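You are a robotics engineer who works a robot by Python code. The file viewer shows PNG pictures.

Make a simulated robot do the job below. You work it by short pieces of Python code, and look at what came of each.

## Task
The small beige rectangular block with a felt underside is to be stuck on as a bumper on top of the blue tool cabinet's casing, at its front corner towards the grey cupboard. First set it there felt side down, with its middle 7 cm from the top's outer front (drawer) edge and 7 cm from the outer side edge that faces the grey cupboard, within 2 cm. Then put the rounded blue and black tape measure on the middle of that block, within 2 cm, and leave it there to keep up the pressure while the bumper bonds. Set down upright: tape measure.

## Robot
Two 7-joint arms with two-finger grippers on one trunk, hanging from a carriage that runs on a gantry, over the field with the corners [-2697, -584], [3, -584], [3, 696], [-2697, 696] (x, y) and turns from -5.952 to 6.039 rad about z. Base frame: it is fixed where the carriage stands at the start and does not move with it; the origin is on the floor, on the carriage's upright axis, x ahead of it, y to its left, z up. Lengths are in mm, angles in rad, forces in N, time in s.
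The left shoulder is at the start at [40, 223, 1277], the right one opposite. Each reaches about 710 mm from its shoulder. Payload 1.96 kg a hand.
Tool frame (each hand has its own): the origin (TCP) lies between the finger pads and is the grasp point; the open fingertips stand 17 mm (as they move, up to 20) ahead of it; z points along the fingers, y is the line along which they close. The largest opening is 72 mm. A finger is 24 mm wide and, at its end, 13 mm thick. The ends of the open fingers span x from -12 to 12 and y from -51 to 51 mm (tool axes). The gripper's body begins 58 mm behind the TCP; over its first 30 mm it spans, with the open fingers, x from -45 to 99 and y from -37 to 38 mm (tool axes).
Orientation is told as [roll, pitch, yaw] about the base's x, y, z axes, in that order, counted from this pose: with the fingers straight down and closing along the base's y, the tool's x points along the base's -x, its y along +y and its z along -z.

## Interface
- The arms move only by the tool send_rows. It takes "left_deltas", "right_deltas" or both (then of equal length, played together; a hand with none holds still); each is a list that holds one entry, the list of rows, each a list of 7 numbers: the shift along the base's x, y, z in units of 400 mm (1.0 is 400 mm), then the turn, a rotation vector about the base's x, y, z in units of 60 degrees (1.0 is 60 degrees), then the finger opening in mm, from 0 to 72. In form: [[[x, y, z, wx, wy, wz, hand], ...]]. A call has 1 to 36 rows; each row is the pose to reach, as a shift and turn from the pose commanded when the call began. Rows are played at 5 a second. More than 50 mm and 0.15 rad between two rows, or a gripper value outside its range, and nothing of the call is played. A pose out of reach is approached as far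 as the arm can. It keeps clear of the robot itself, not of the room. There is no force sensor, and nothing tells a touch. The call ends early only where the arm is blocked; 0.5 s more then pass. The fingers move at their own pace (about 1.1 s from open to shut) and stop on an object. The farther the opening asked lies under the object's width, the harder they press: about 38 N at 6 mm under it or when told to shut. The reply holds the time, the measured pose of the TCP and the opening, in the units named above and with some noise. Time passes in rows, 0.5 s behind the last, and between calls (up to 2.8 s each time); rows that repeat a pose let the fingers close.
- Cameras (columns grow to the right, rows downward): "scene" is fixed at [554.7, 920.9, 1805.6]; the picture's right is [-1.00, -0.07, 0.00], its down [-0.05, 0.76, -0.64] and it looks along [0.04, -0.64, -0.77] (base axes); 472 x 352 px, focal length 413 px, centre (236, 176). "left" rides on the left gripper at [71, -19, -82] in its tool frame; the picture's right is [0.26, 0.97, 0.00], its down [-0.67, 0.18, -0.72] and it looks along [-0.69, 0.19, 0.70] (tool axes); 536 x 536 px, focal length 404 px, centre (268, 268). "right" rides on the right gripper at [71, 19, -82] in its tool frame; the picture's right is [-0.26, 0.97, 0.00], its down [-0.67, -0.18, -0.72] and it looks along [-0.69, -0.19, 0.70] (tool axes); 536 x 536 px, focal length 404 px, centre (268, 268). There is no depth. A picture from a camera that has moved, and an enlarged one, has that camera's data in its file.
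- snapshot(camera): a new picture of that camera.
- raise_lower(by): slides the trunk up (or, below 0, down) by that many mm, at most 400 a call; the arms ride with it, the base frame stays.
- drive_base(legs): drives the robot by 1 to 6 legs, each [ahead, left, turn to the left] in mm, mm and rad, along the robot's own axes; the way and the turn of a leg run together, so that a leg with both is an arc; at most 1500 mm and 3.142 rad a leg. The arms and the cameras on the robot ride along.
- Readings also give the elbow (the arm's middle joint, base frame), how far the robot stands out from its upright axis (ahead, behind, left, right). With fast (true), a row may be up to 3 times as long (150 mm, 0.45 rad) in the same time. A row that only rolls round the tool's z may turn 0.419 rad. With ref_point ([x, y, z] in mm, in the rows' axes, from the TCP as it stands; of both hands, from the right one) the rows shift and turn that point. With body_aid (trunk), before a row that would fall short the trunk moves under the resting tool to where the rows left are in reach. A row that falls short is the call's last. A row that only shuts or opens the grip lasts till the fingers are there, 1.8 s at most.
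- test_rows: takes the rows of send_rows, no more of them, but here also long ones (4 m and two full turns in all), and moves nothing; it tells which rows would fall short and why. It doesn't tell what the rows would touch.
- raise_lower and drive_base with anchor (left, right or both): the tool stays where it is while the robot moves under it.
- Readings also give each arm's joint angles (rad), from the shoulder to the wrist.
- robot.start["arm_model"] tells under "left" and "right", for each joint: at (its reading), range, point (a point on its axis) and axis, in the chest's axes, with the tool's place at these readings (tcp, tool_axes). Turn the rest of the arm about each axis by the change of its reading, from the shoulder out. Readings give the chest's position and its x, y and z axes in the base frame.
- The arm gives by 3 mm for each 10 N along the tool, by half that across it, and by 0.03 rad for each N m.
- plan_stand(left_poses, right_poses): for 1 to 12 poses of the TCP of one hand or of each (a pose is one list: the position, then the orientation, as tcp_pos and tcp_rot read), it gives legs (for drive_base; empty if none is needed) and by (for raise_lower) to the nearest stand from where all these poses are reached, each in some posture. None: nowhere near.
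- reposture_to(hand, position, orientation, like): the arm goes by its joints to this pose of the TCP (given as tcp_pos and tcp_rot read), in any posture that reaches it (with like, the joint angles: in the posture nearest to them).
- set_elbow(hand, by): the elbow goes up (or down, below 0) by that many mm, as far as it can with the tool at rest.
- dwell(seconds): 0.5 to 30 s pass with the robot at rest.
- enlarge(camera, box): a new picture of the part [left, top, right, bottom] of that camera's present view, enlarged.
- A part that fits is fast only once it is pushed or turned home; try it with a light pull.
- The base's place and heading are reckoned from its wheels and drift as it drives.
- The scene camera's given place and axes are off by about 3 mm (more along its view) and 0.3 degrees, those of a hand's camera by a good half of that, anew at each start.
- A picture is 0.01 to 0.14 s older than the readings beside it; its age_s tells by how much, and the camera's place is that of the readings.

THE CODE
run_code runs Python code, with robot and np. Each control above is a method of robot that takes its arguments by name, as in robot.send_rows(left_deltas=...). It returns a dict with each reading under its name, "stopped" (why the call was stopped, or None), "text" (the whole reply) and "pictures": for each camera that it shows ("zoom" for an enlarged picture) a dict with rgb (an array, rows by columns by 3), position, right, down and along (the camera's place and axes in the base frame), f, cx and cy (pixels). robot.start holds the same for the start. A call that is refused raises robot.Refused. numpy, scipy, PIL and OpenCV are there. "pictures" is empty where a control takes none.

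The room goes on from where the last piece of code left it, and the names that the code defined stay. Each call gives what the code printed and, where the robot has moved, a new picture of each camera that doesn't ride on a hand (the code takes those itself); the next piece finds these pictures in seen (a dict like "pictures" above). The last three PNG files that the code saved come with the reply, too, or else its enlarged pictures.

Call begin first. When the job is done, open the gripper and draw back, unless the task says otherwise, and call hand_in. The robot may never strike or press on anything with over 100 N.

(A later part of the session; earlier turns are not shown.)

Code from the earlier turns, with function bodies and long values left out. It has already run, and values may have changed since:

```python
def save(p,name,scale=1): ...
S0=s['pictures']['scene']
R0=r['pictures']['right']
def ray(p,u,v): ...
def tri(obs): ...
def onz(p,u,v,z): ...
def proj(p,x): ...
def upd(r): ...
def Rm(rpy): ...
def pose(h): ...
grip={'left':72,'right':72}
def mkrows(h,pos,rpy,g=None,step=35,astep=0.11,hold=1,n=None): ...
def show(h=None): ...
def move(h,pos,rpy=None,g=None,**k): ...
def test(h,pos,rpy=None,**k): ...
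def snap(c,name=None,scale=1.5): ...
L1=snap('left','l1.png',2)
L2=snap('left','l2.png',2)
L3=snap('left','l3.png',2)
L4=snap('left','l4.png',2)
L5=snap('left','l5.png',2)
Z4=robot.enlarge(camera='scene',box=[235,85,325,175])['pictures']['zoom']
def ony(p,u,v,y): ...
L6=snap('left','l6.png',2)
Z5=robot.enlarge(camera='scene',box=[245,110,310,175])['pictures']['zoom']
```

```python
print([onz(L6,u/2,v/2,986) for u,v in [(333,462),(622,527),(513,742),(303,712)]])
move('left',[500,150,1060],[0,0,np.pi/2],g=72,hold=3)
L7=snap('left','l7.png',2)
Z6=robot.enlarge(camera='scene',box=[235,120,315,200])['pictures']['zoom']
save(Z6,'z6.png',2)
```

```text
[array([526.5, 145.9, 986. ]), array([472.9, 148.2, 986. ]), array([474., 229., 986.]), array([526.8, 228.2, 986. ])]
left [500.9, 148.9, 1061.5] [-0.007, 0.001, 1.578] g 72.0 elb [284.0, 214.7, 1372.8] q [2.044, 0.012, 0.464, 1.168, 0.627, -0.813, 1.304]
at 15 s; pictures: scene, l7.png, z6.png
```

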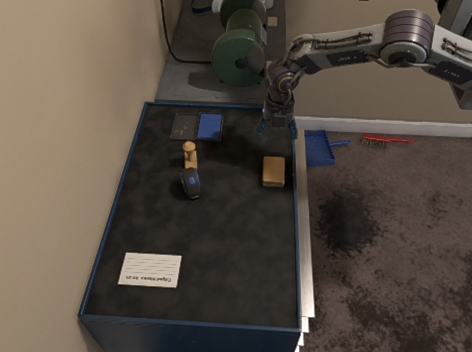

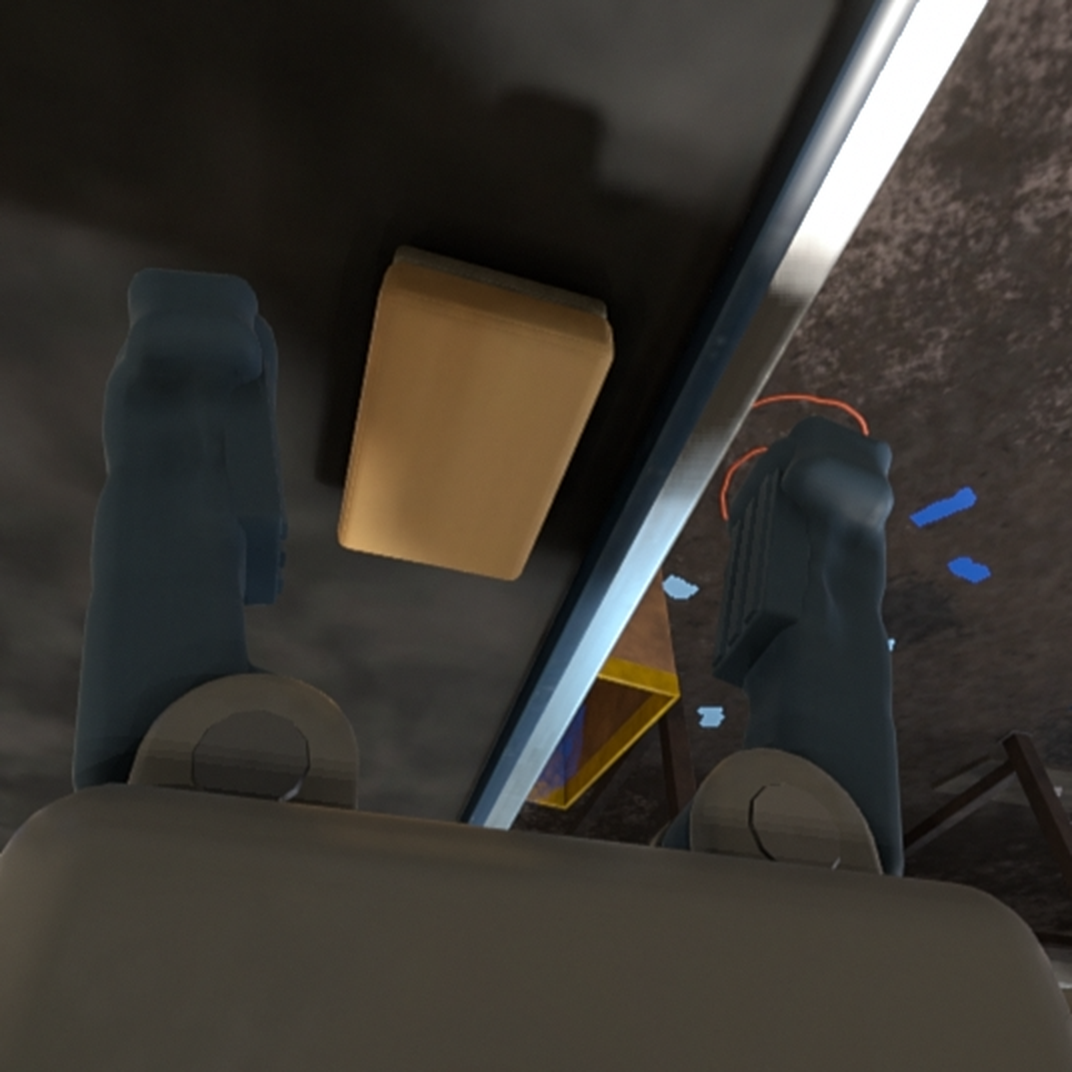

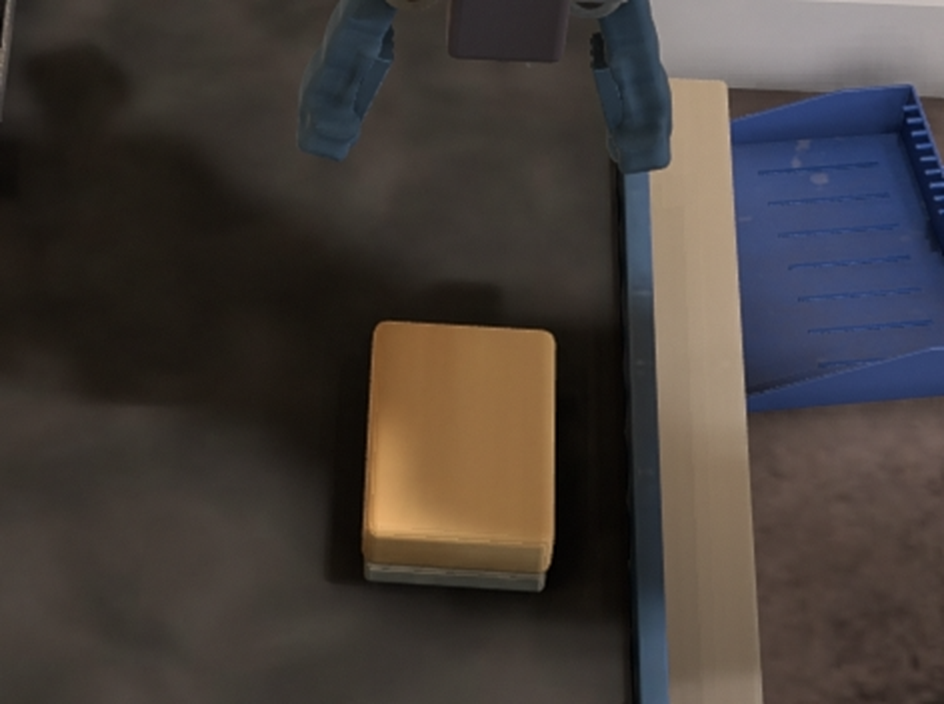

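```python
print([onz(L7,u/2,v/2,986) for u,v in [(378,293),(613,354),(518,582),(338,545)]])
print('felt',[onz(L7,u/2,v/2,961) for u,v in [(400,245),(605,301)]],[onz(L6,u/2,v/2,961) for u,v in [(364,387),(612,443)]])
print(tri([(L7,400/2,245/2),(L6,364/2,387/2)]),tri([(L7,605/2,301/2),(L6,612/2,443/2)]))
move('left',[501,187,1030],[0,0,np.pi/2-0.015],g=66,hold=2)
move('left',[501,187,1010],[0,0,np.pi/2-0.015],hold=1,step=10)
L8=snap('left','l8.png',2)
Z7=robot.enlarge(camera='scene',box=[240,130,305,195])['pictures']['zoom']
save(Z7,'z7.png',2)
```

```text
[array([528.6, 170.4, 986. ]), array([475.5, 171.1, 986. ]), array([476.5, 252.2, 986. ]), array([529.2, 250.9, 986. ])]
felt [array([526.9, 171.3, 961. ]), array([475.7, 172. , 961. ])] [array([524.6, 147.4, 961. ]), array([472.9, 148.3, 961. ])]
(array([531.3, 223.6, 858.8]), [0.4, 0.4]) (array([451. , 212.5, 878.4]), [5.7, 5.7])
left [499.0, 186.6, 1028.4] [0.004, -0.004, 1.554] g 65.7 elb [288.3, 232.4, 1356.0] q [1.979, 0.079, 0.407, 1.171, 0.579, -0.763, 1.23]
left [501.4, 186.6, 1010.3] [-0.003, 0.005, 1.553] g 65.7 elb [292.0, 230.5, 1346.1] q [1.929, 0.082, 0.407, 1.145, 0.559, -0.73, 1.232]
at 17 s; pictures: scene, l8.png, z7.png
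```

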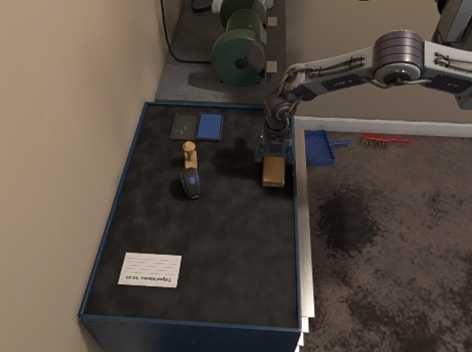

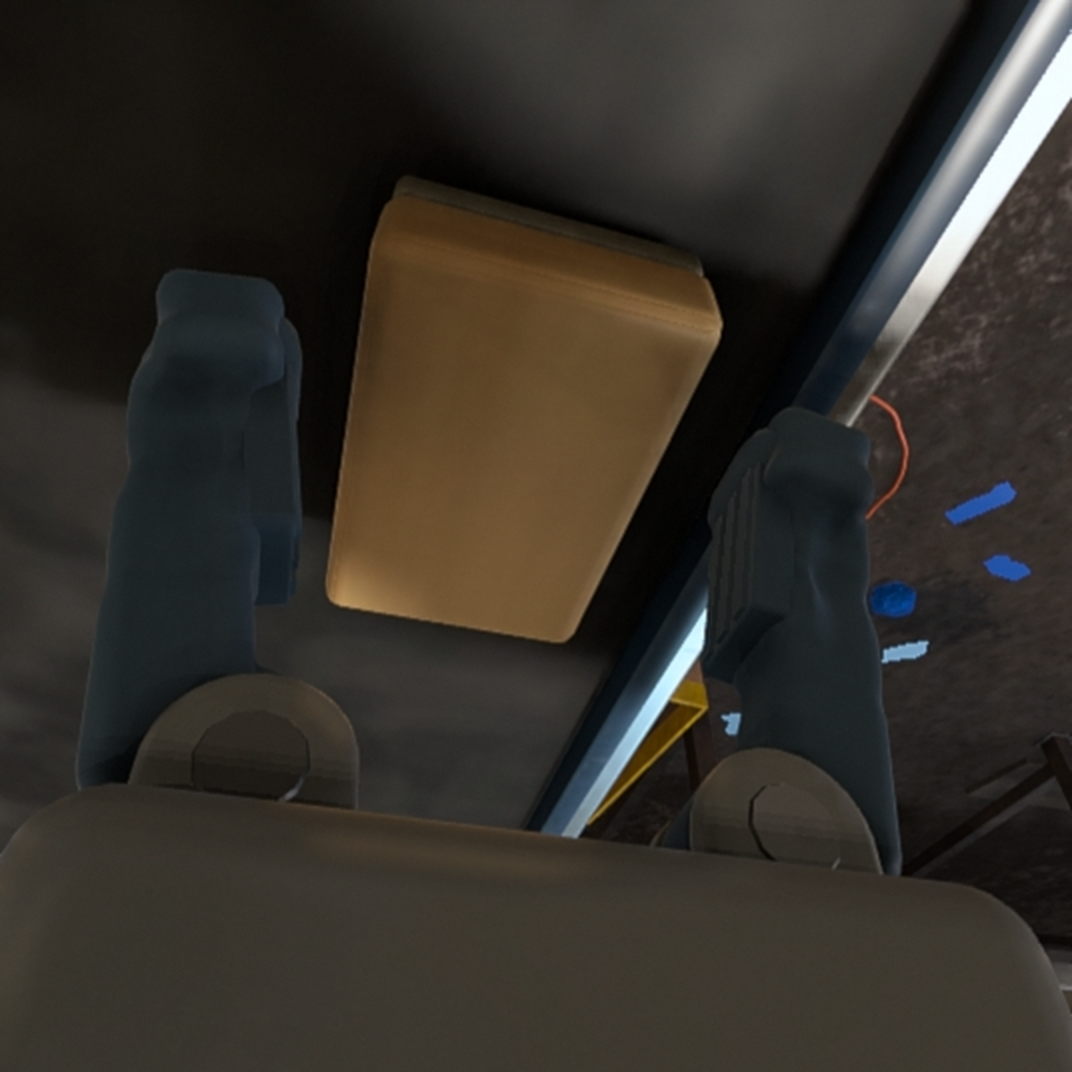

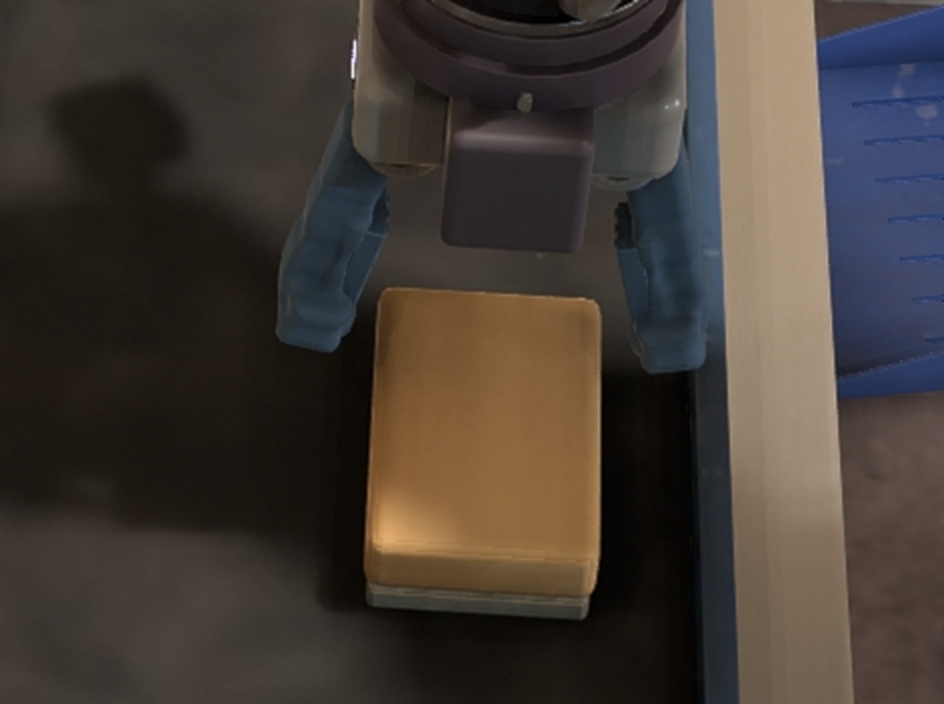

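```python
c=[onz(L8,u/2,v/2,986) for u,v in [(371,244),(724,328),(571,645),(325,601)]];print(c,np.mean(c,0))
print(tri([(L7,400/2,245/2),(L8,400/2,174/2)]),tri([(L7,605/2,301/2),(L8,701/2,257/2)]))
print(tri([(L7,518/2,582/2),(L8,571/2,645/2)]),tri([(L7,338/2,545/2),(L8,325/2,601/2)]))
print('rim',[onz(L8,u/2,v/2,970) for u,v in [(1030,0),(820,360),(545,828)]])
move('left',[503,211,1010],[0,0,np.pi/2-0.015],hold=3,step=15)
L9=snap('left','l9.png',2)
Z8=robot.enlarge(camera='scene',box=[240,130,305,195])['pictures']['zoom']
save(Z8,'z8.png',2)
```

```text
[array([527.7, 172.3, 986. ]), array([475.1, 172.4, 986. ]), array([475.8, 253.4, 986. ]), array([528.9, 251.6, 986. ])] [501.875 212.425 986.   ]
(array([527.4, 176.9, 950.1]), [0.0, 0.0]) (array([474.8, 173.4, 959.8]), [0.8, 0.8])
(array([478.3, 245.2, 992.4]), [0.0, 0.0]) (array([528.7, 247. , 989.6]), [0.2, 0.2])
rim [array([449.9, 126.4, 970. ]), array([449.7, 182.5, 970. ]), array([449.7, 375.5, 970. ])]
left [502.8, 213.0, 1010.3] [-0.002, -0.005, 1.555] g 65.7 elb [292.5, 243.9, 1344.5] q [1.932, 0.122, 0.374, 1.143, 0.546, -0.735, 1.19]
at 18 s; pictures: scene, l9.png, z8.png
```

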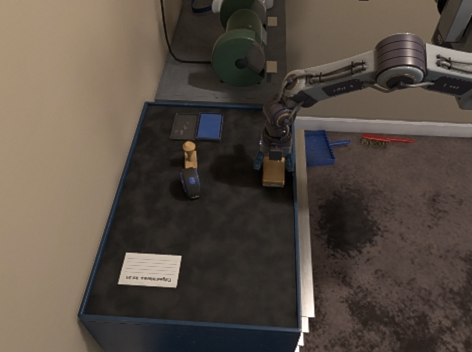

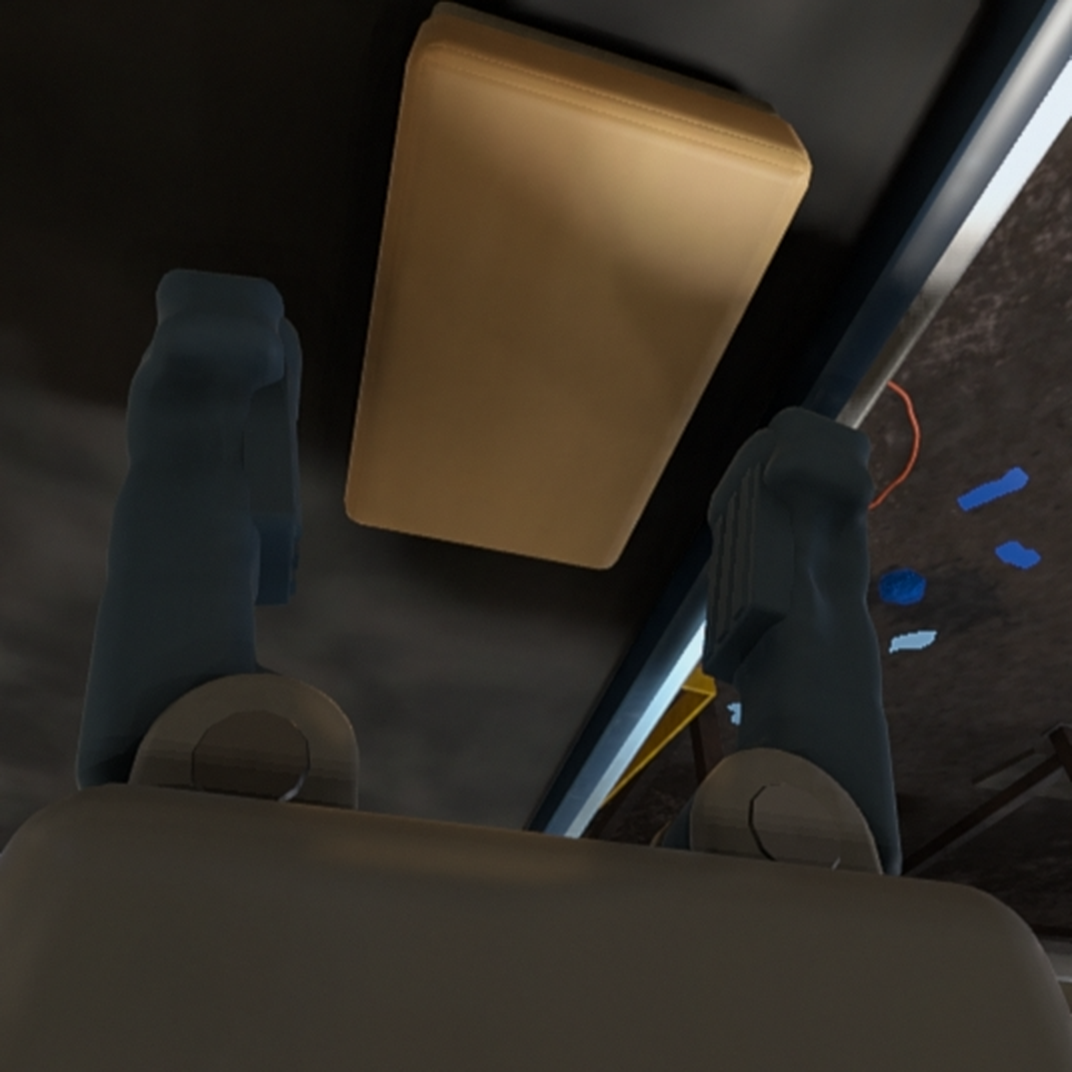

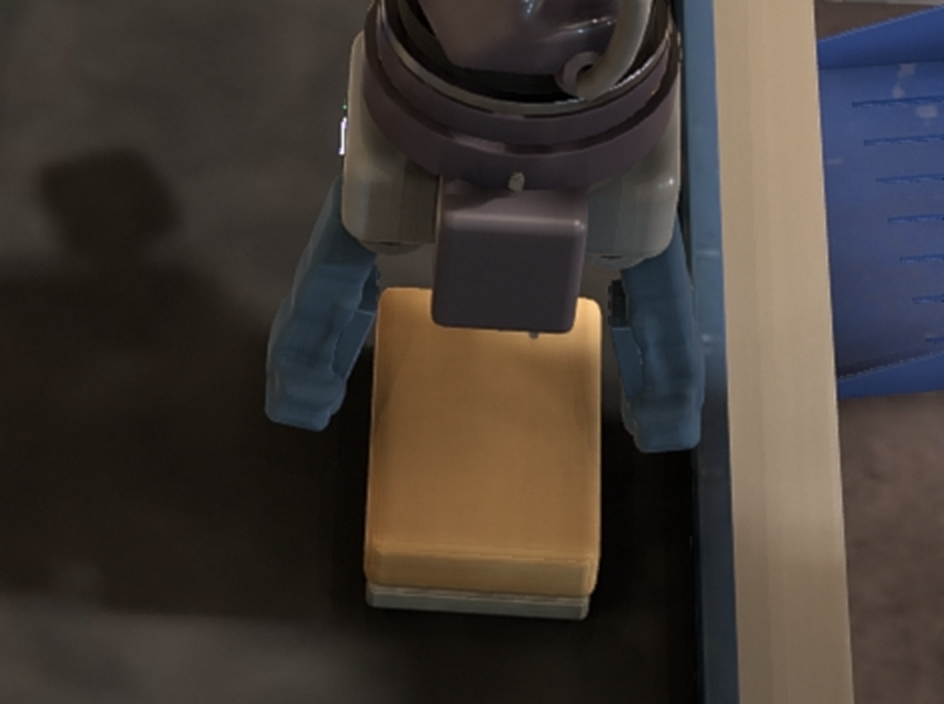

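```python
move('left',[502.5,211,996],[0,0,np.pi/2-0.015],g=62,hold=2,step=7)
move('left',[502.5,211,984],[0,0,np.pi/2-0.015],hold=2,step=5)
L10=snap('left','l10.png',2)
Z9=robot.enlarge(camera='scene',box=[240,130,305,195])['pictures']['zoom']
save(Z9,'z9.png',2)
```

```text
left [503.4, 208.3, 996.1] [-0.002, -0.005, 1.555] g 61.3 elb [294.6, 243.6, 1336.4] q [1.894, 0.115, 0.375, 1.124, 0.536, -0.716, 1.197]
left [501.8, 212.4, 982.9] [0.003, 0.004, 1.553] g 61.3 elb [296.9, 243.7, 1325.4] q [1.855, 0.12, 0.372, 1.096, 0.52, -0.714, 1.19]
at 21 s; pictures: scene, l10.png, z9.png
```

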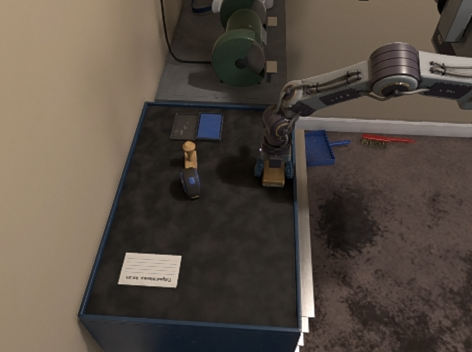

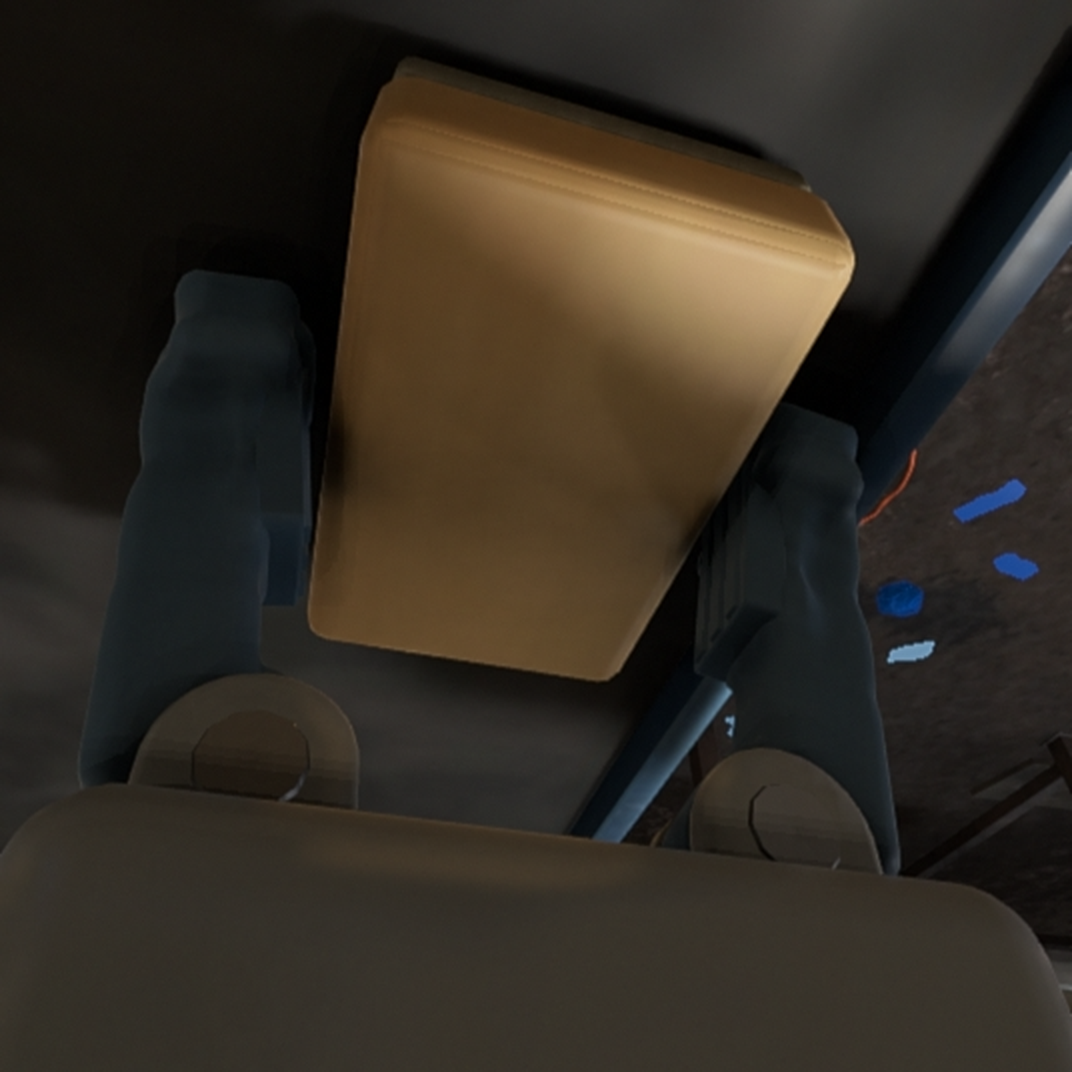

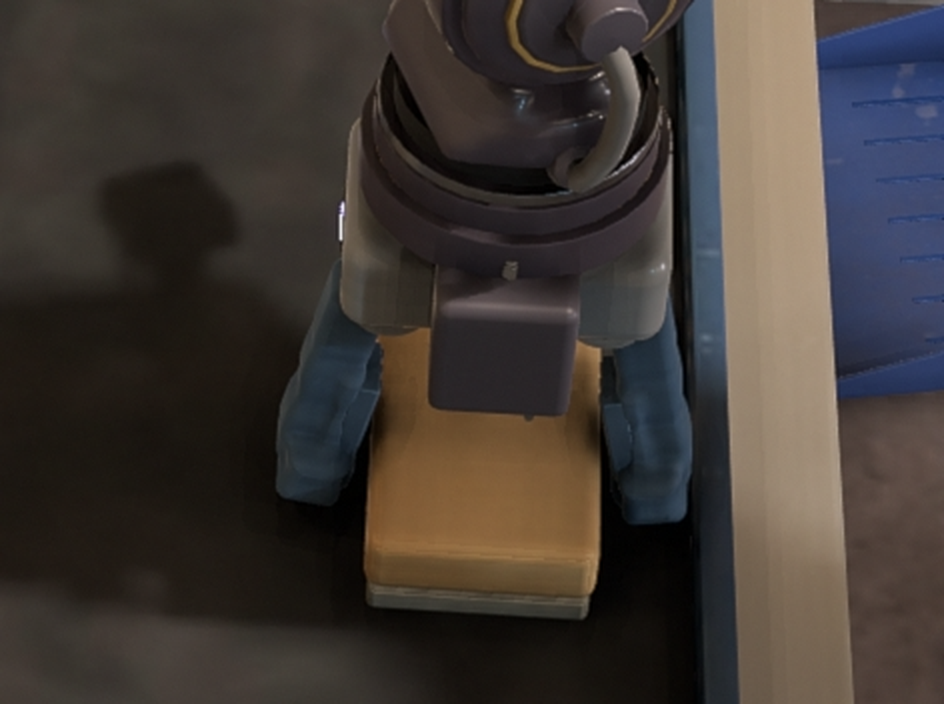

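```python
def setgrip(h,g,n=5):
    grip[h]=g
    r=upd(robot.send_rows(**{h+'_deltas':[[[0,0,0,0,0,0,g]]*n]}))
    if r['stopped']: print('STOPPED',r['stopped'])
    show(h); return r
setgrip('left',44)
Pg=pose('left')[0]
L11=snap('left','l11.png',2)
move('left',Pg+[0,0,25],None,step=8,hold=2)
L12=snap('left','l12.png',2)
Z10=robot.enlarge(camera='scene',box=[240,130,305,195])['pictures']['zoom']
save(Z10,'z10.png',2)
```

```text
left [501.7, 212.3, 983.0] [0.004, 0.007, 1.559] g 56.6 elb [296.9, 243.7, 1325.4] q [1.855, 0.12, 0.374, 1.098, 0.522, -0.712, 1.196]
left [500.2, 212.0, 1008.7] [0.004, 0.005, 1.559] g 56.6 elb [291.0, 247.3, 1343.5] q [1.929, 0.131, 0.377, 1.145, 0.546, -0.738, 1.19]
at 24 s; pictures: scene, l11.png, l12.png, z10.png
```

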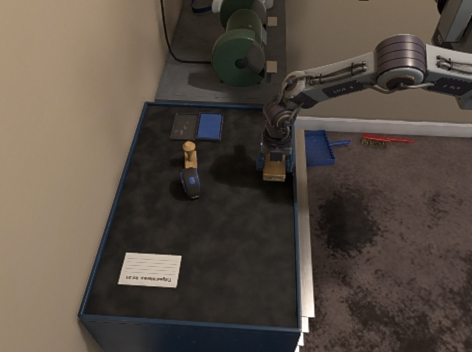

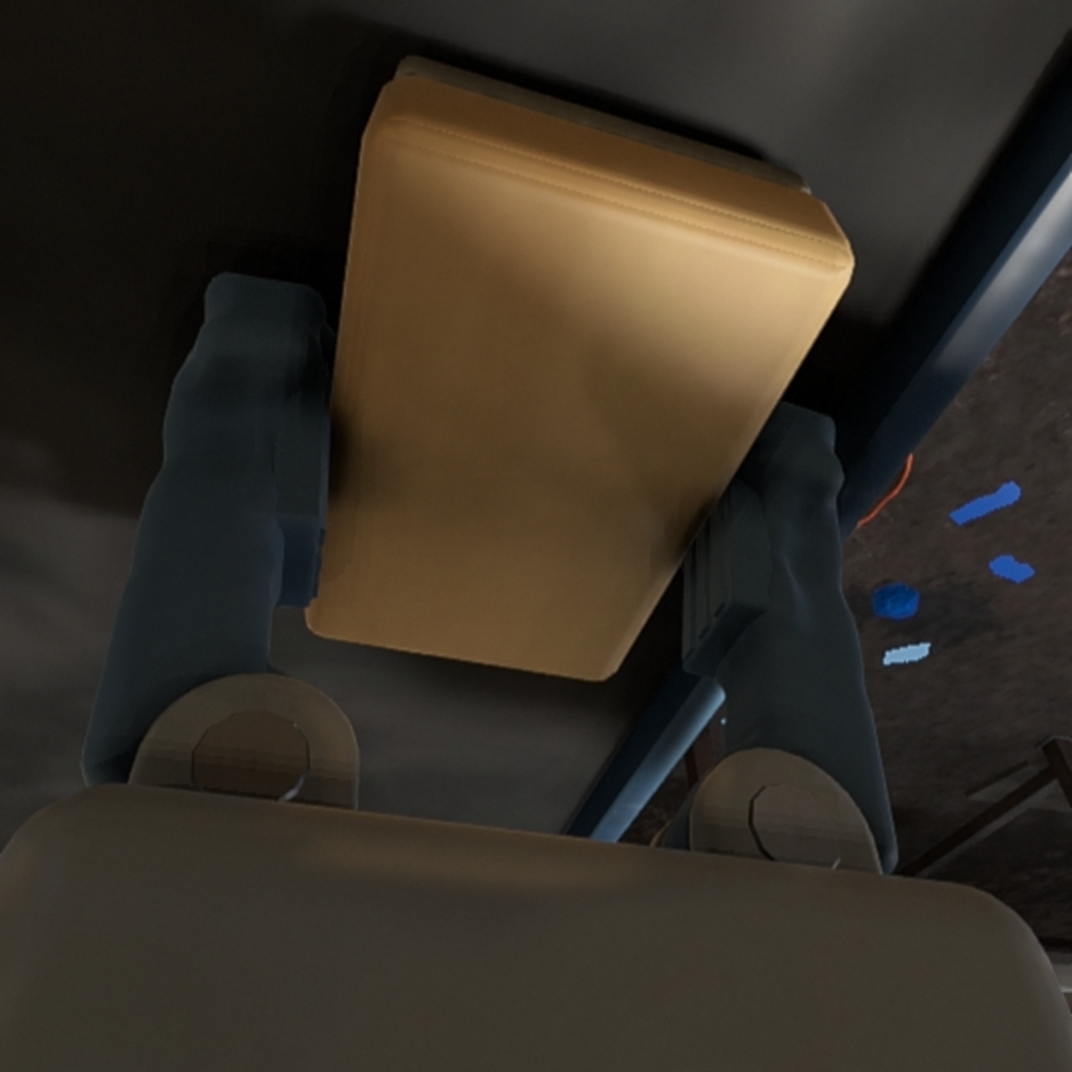

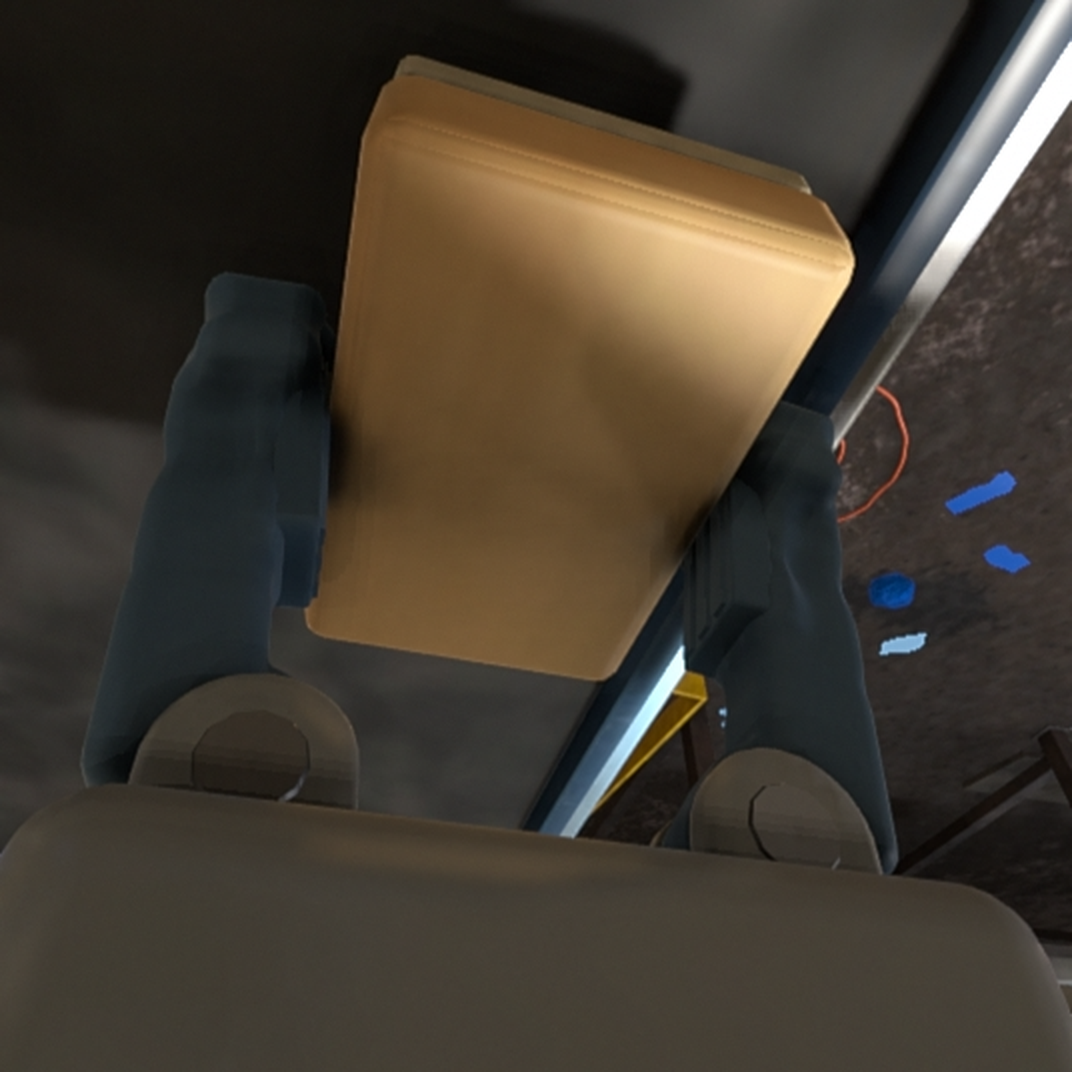

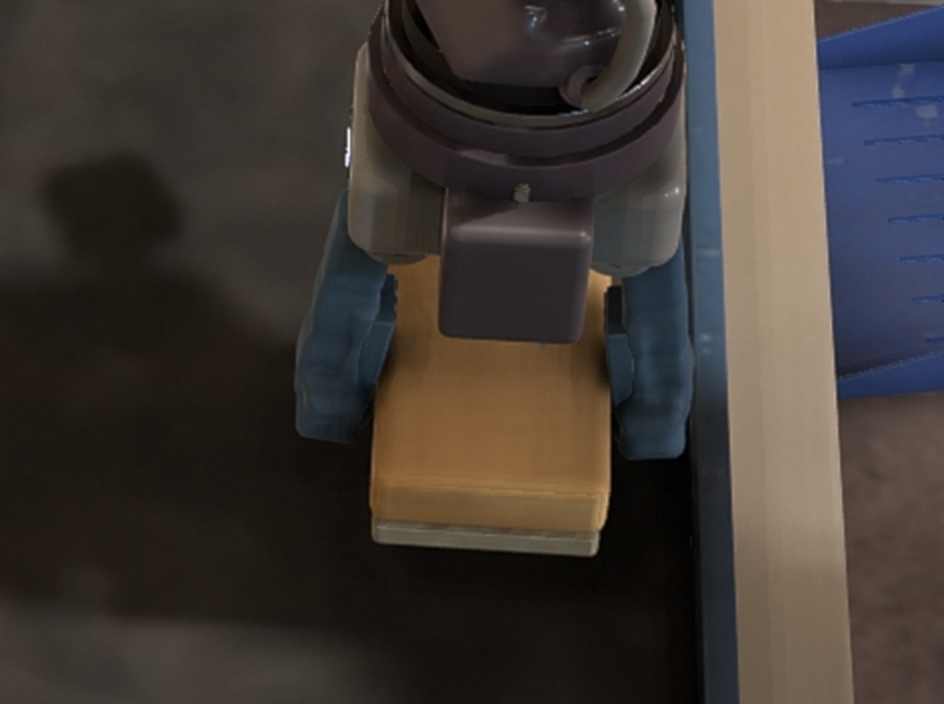

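```python
print('cupboard corner',tri([(L4,106/2,202/2),(R0,298/1.5,219/1.5)]))
print('grinder hub',tri([(S0,724/3,189/3),(R0,303/1.5,468/1.5)]))
print('grinder rest',tri([(S0,830/3,217/3),(R0,258/1.5,346/1.5)]))
c=[onz(L11,u/2,v/2,986) for u,v in [(362,132),(857,262),(612,684),(305,630)]];print(c,np.mean(c,0))
test('left',[512.5,17,1015],[0,0,np.pi/2])
test('left',[512.5,17,983],[0,0,np.pi/2])
```

```text
cupboard corner (array([ 452.7, -147.4,  900.5]), [1.3, 1.3])
grinder hub (array([ 613.4, -193.2, 1026. ]), [4.7, 4.7])
grinder rest (array([ 498.2, -186.2, 1000.6]), [5.8, 5.8])
[array([528. , 171.6, 986. ]), array([477.1, 171.6, 986. ]), array([477.4, 250.9, 986. ]), array([529.1, 248.4, 986. ])] [502.9   210.625 986.   ]
every row is in reach
every row is in reach
at 24 s; pictures: scene
```

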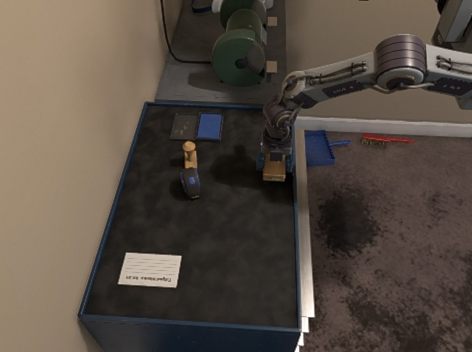

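```python
print('outer side',[onz(L4,u/2,v/2,968) for u,v in [(344,292),(289,668)]],[onz(L1,u/2,v/2,968) for u,v in [(101,230),(99,400)]])
print('outer front',[onz(L4,u/2,v/2,969) for u,v in [(400,289),(600,339)]],[onz(L5,u/2,v/2,968) for u,v in [(955,0),(727,400)]])
move('left',[512,18,1012],[0.004,0.005,np.pi/2+0.005],step=20,hold=2)
L13=snap('left','l13.png',2)
Z11=robot.enlarge(camera='scene',box=[240,80,310,150])['pictures']['zoom']
save(Z11,'z11.png',2)
```

```text
outer side [array([448.1, -54.4, 968. ]), array([598.1, -54.6, 968. ])] [array([448.2, -52.6, 968. ]), array([502. , -52.9, 968. ])]
outer front [array([442.9, -37.8, 969. ]), array([443.3,  27.8, 969. ])] [array([441.5,  60.9, 968. ]), array([443.9, 143.6, 968. ])]
left [514.1, 18.5, 1011.9] [0.006, 0.004, 1.57] g 56.6 elb [275.5, 112.6, 1269.6] q [1.66, -0.414, 0.25, 0.496, 0.49, -1.115, 1.555]
at 26 s; pictures: scene, l13.png, z11.png
```

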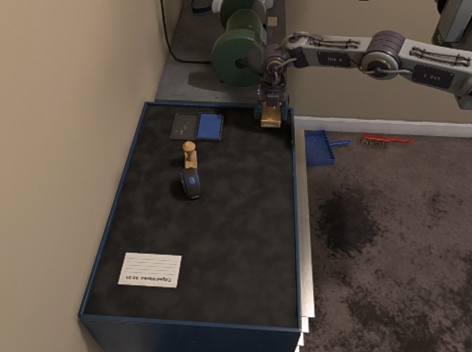

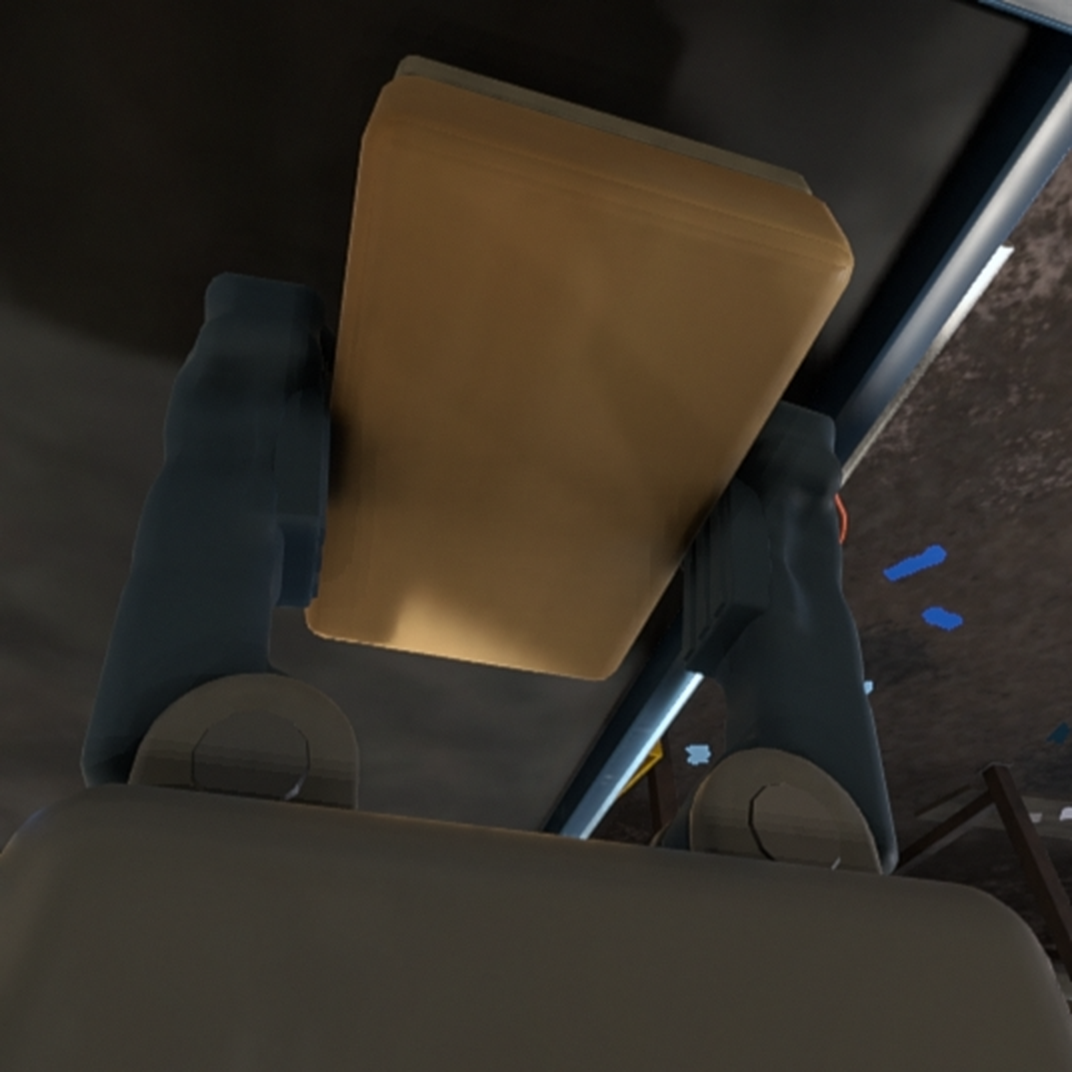

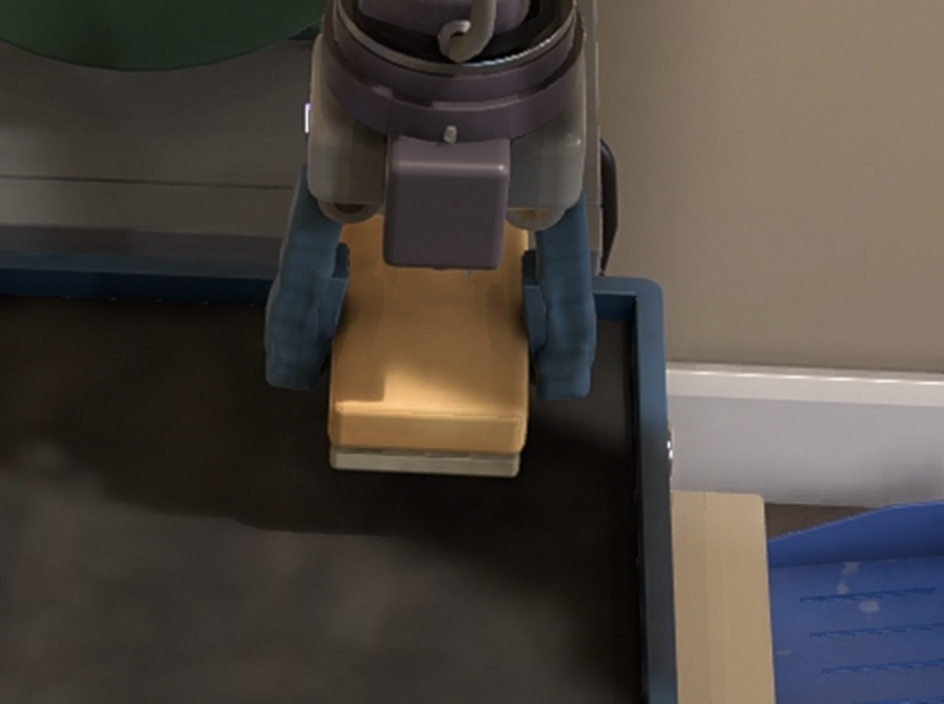

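```python
print('inner corner',onz(L13,1071/2,36/2,970),onz(L13,985/2,3/2,970))
move('left',[511.5,17.5,992],[0.004,0.005,np.pi/2+0.003],step=7,hold=2)
move('left',[511.5,17.5,982.3],[0.004,0.005,np.pi/2+0.003],step=3,hold=3)
L14=snap('left','l14.png',2)
Z12=robot.enlarge(camera='scene',box=[240,80,310,150])['pictures']['zoom']
save(Z12,'z12.png',2)
```

```text
inner corner [453.1 -40.8 970. ] [466.7 -41.1 970. ]
left [510.8, 18.5, 993.0] [0.0, 0.006, 1.578] g 56.6 elb [277.5, 115.7, 1266.4] q [1.642, -0.405, 0.227, 0.538, 0.405, -1.063, 1.639]
left [511.2, 16.2, 983.3] [0.003, 0.004, 1.578] g 56.4 elb [277.2, 116.0, 1256.4] q [1.6, -0.412, 0.148, 0.503, 0.278, -1.08, 1.745]
at 29 s; pictures: scene, l14.png, z12.png
```

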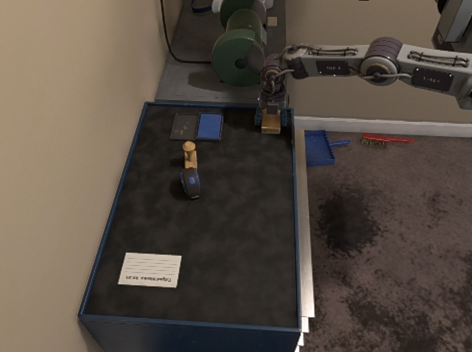

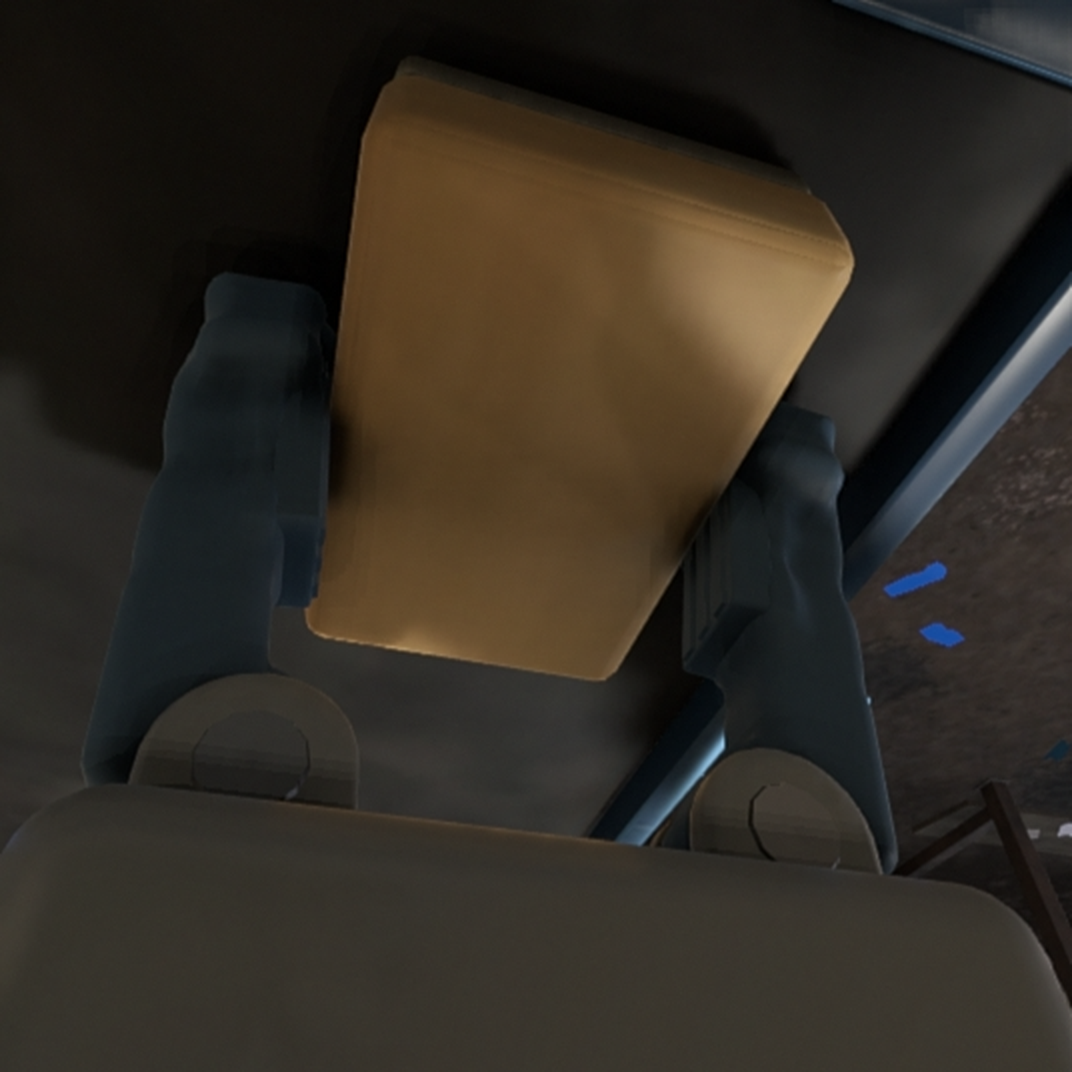

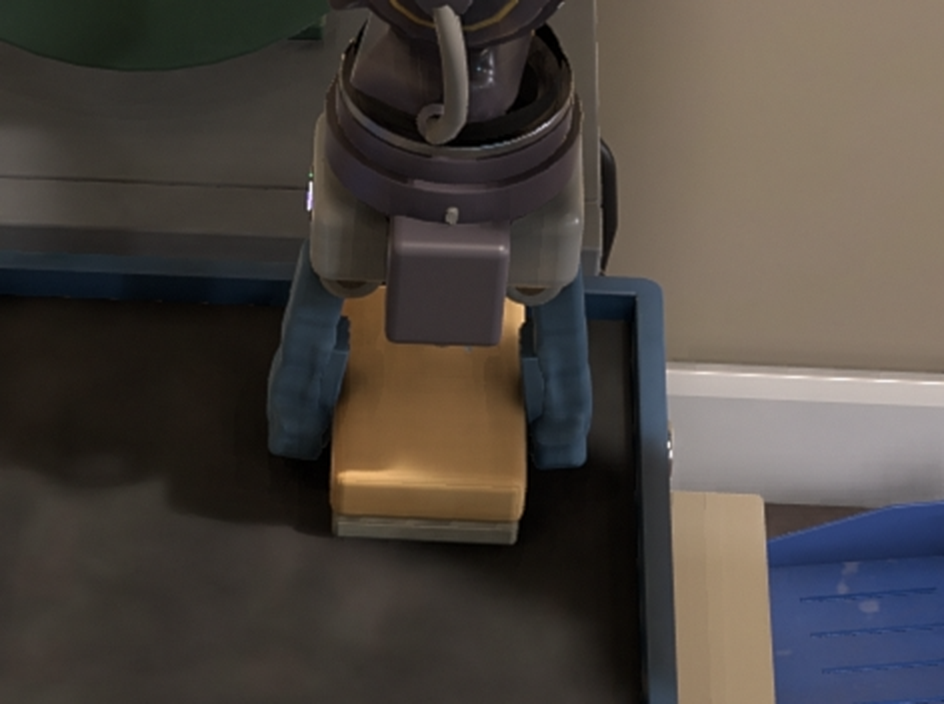

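```python
print('side inner',onz(L14,835/2,0/2,970),onz(L14,1071/2,88/2,970))
print('front inner',onz(L14,1071/2,272/2,970),onz(L14,850/2,550/2,970),' outer',onz(L14,1071/2,345/2,968),onz(L14,855/2,595/2,968))
c=[onz(L14,u/2,v/2,986) for u,v in [(362,132),(857,262),(612,684),(305,630)]];print(c,np.mean(c,0))
# scene camera, relative
print('scene outer corner',onz(Z12,664/2,279/2,975),'inner',onz(Z12,636/2,292/2,975),'mat corner',onz(Z12,632/2,321/2,965))
print('felt near edge',onz(Z12,334/2,536/2,965),onz(Z12,517/2,545/2,965))
```

```text
side inner [494.7 -41.6 970. ] [465.5 -41.2 970. ]
front inner [450.  -23.2 970. ] [449.8  30.2 970. ]  outer [440.4 -13.4 968. ] [440.6  42.6 968. ]
[array([537.9, -22.1, 986. ]), array([485.9, -23. , 986. ]), array([485. ,  57.5, 986. ]), array([537.7,  56.1, 986. ])] [511.625  17.125 986.   ]
scene outer corner [445.4 -55.4 975. ] inner [453.9 -48.8 975. ] mat corner [454.2 -47.1 965. ]
felt near edge [541.5  52.2 965. ] [488.7  52.3 965. ]
at 29 s; pictures: none, as the robot has not moved
```

```python
p=pose('left')[0]
move('left',p+[0,0.5,-1],None,hold=2)
setgrip('left',68,4)
p=pose('left')[0]
move('left',p+[0,0,45],None,step=12)
move('left',[490,20,1110],[0,0,np.pi/2],g=72)
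move('left',[430,0,1130],[0,0.3,0],hold=3)
L15=snap('left','l15.png',2)
Z13=robot.enlarge(camera='scene',box=[240,80,310,150])['pictures']['zoom']
save(Z13,'z13.png',2)
```

```text
left [511.3, 16.2, 983.3] [0.002, 0.004, 1.578] g 56.4 elb [277.2, 116.0, 1256.4] q [1.6, -0.412, 0.148, 0.503, 0.278, -1.08, 1.745]
left [511.2, 17.4, 980.7] [0.002, 0.004, 1.578] g 68.2 elb [275.8, 115.2, 1253.2] q [1.587, -0.412, 0.14, 0.487, 0.274, -1.082, 1.747]
left [511.3, 16.6, 1024.7] [0.002, 0.006, 1.575] g 68.2 elb [276.2, 115.0, 1298.0] q [1.766, -0.394, 0.234, 0.651, 0.323, -1.08, 1.721]
left [492.3, 20.9, 1110.7] [0.007, -0.001, 1.57] g 72.0 elb [262.7, 128.8, 1377.9] q [2.101, -0.33, 0.389, 0.958, 0.391, -1.096, 1.696]
left [428.0, -0.5, 1129.9] [0.001, 0.298, -0.001] g 72.0 elb [257.7, 130.0, 1388.0] q [2.149, -0.333, 0.3, 1.004, -0.253, -1.377, 0.689]
at 38 s; pictures: scene, l15.png, z13.png
```

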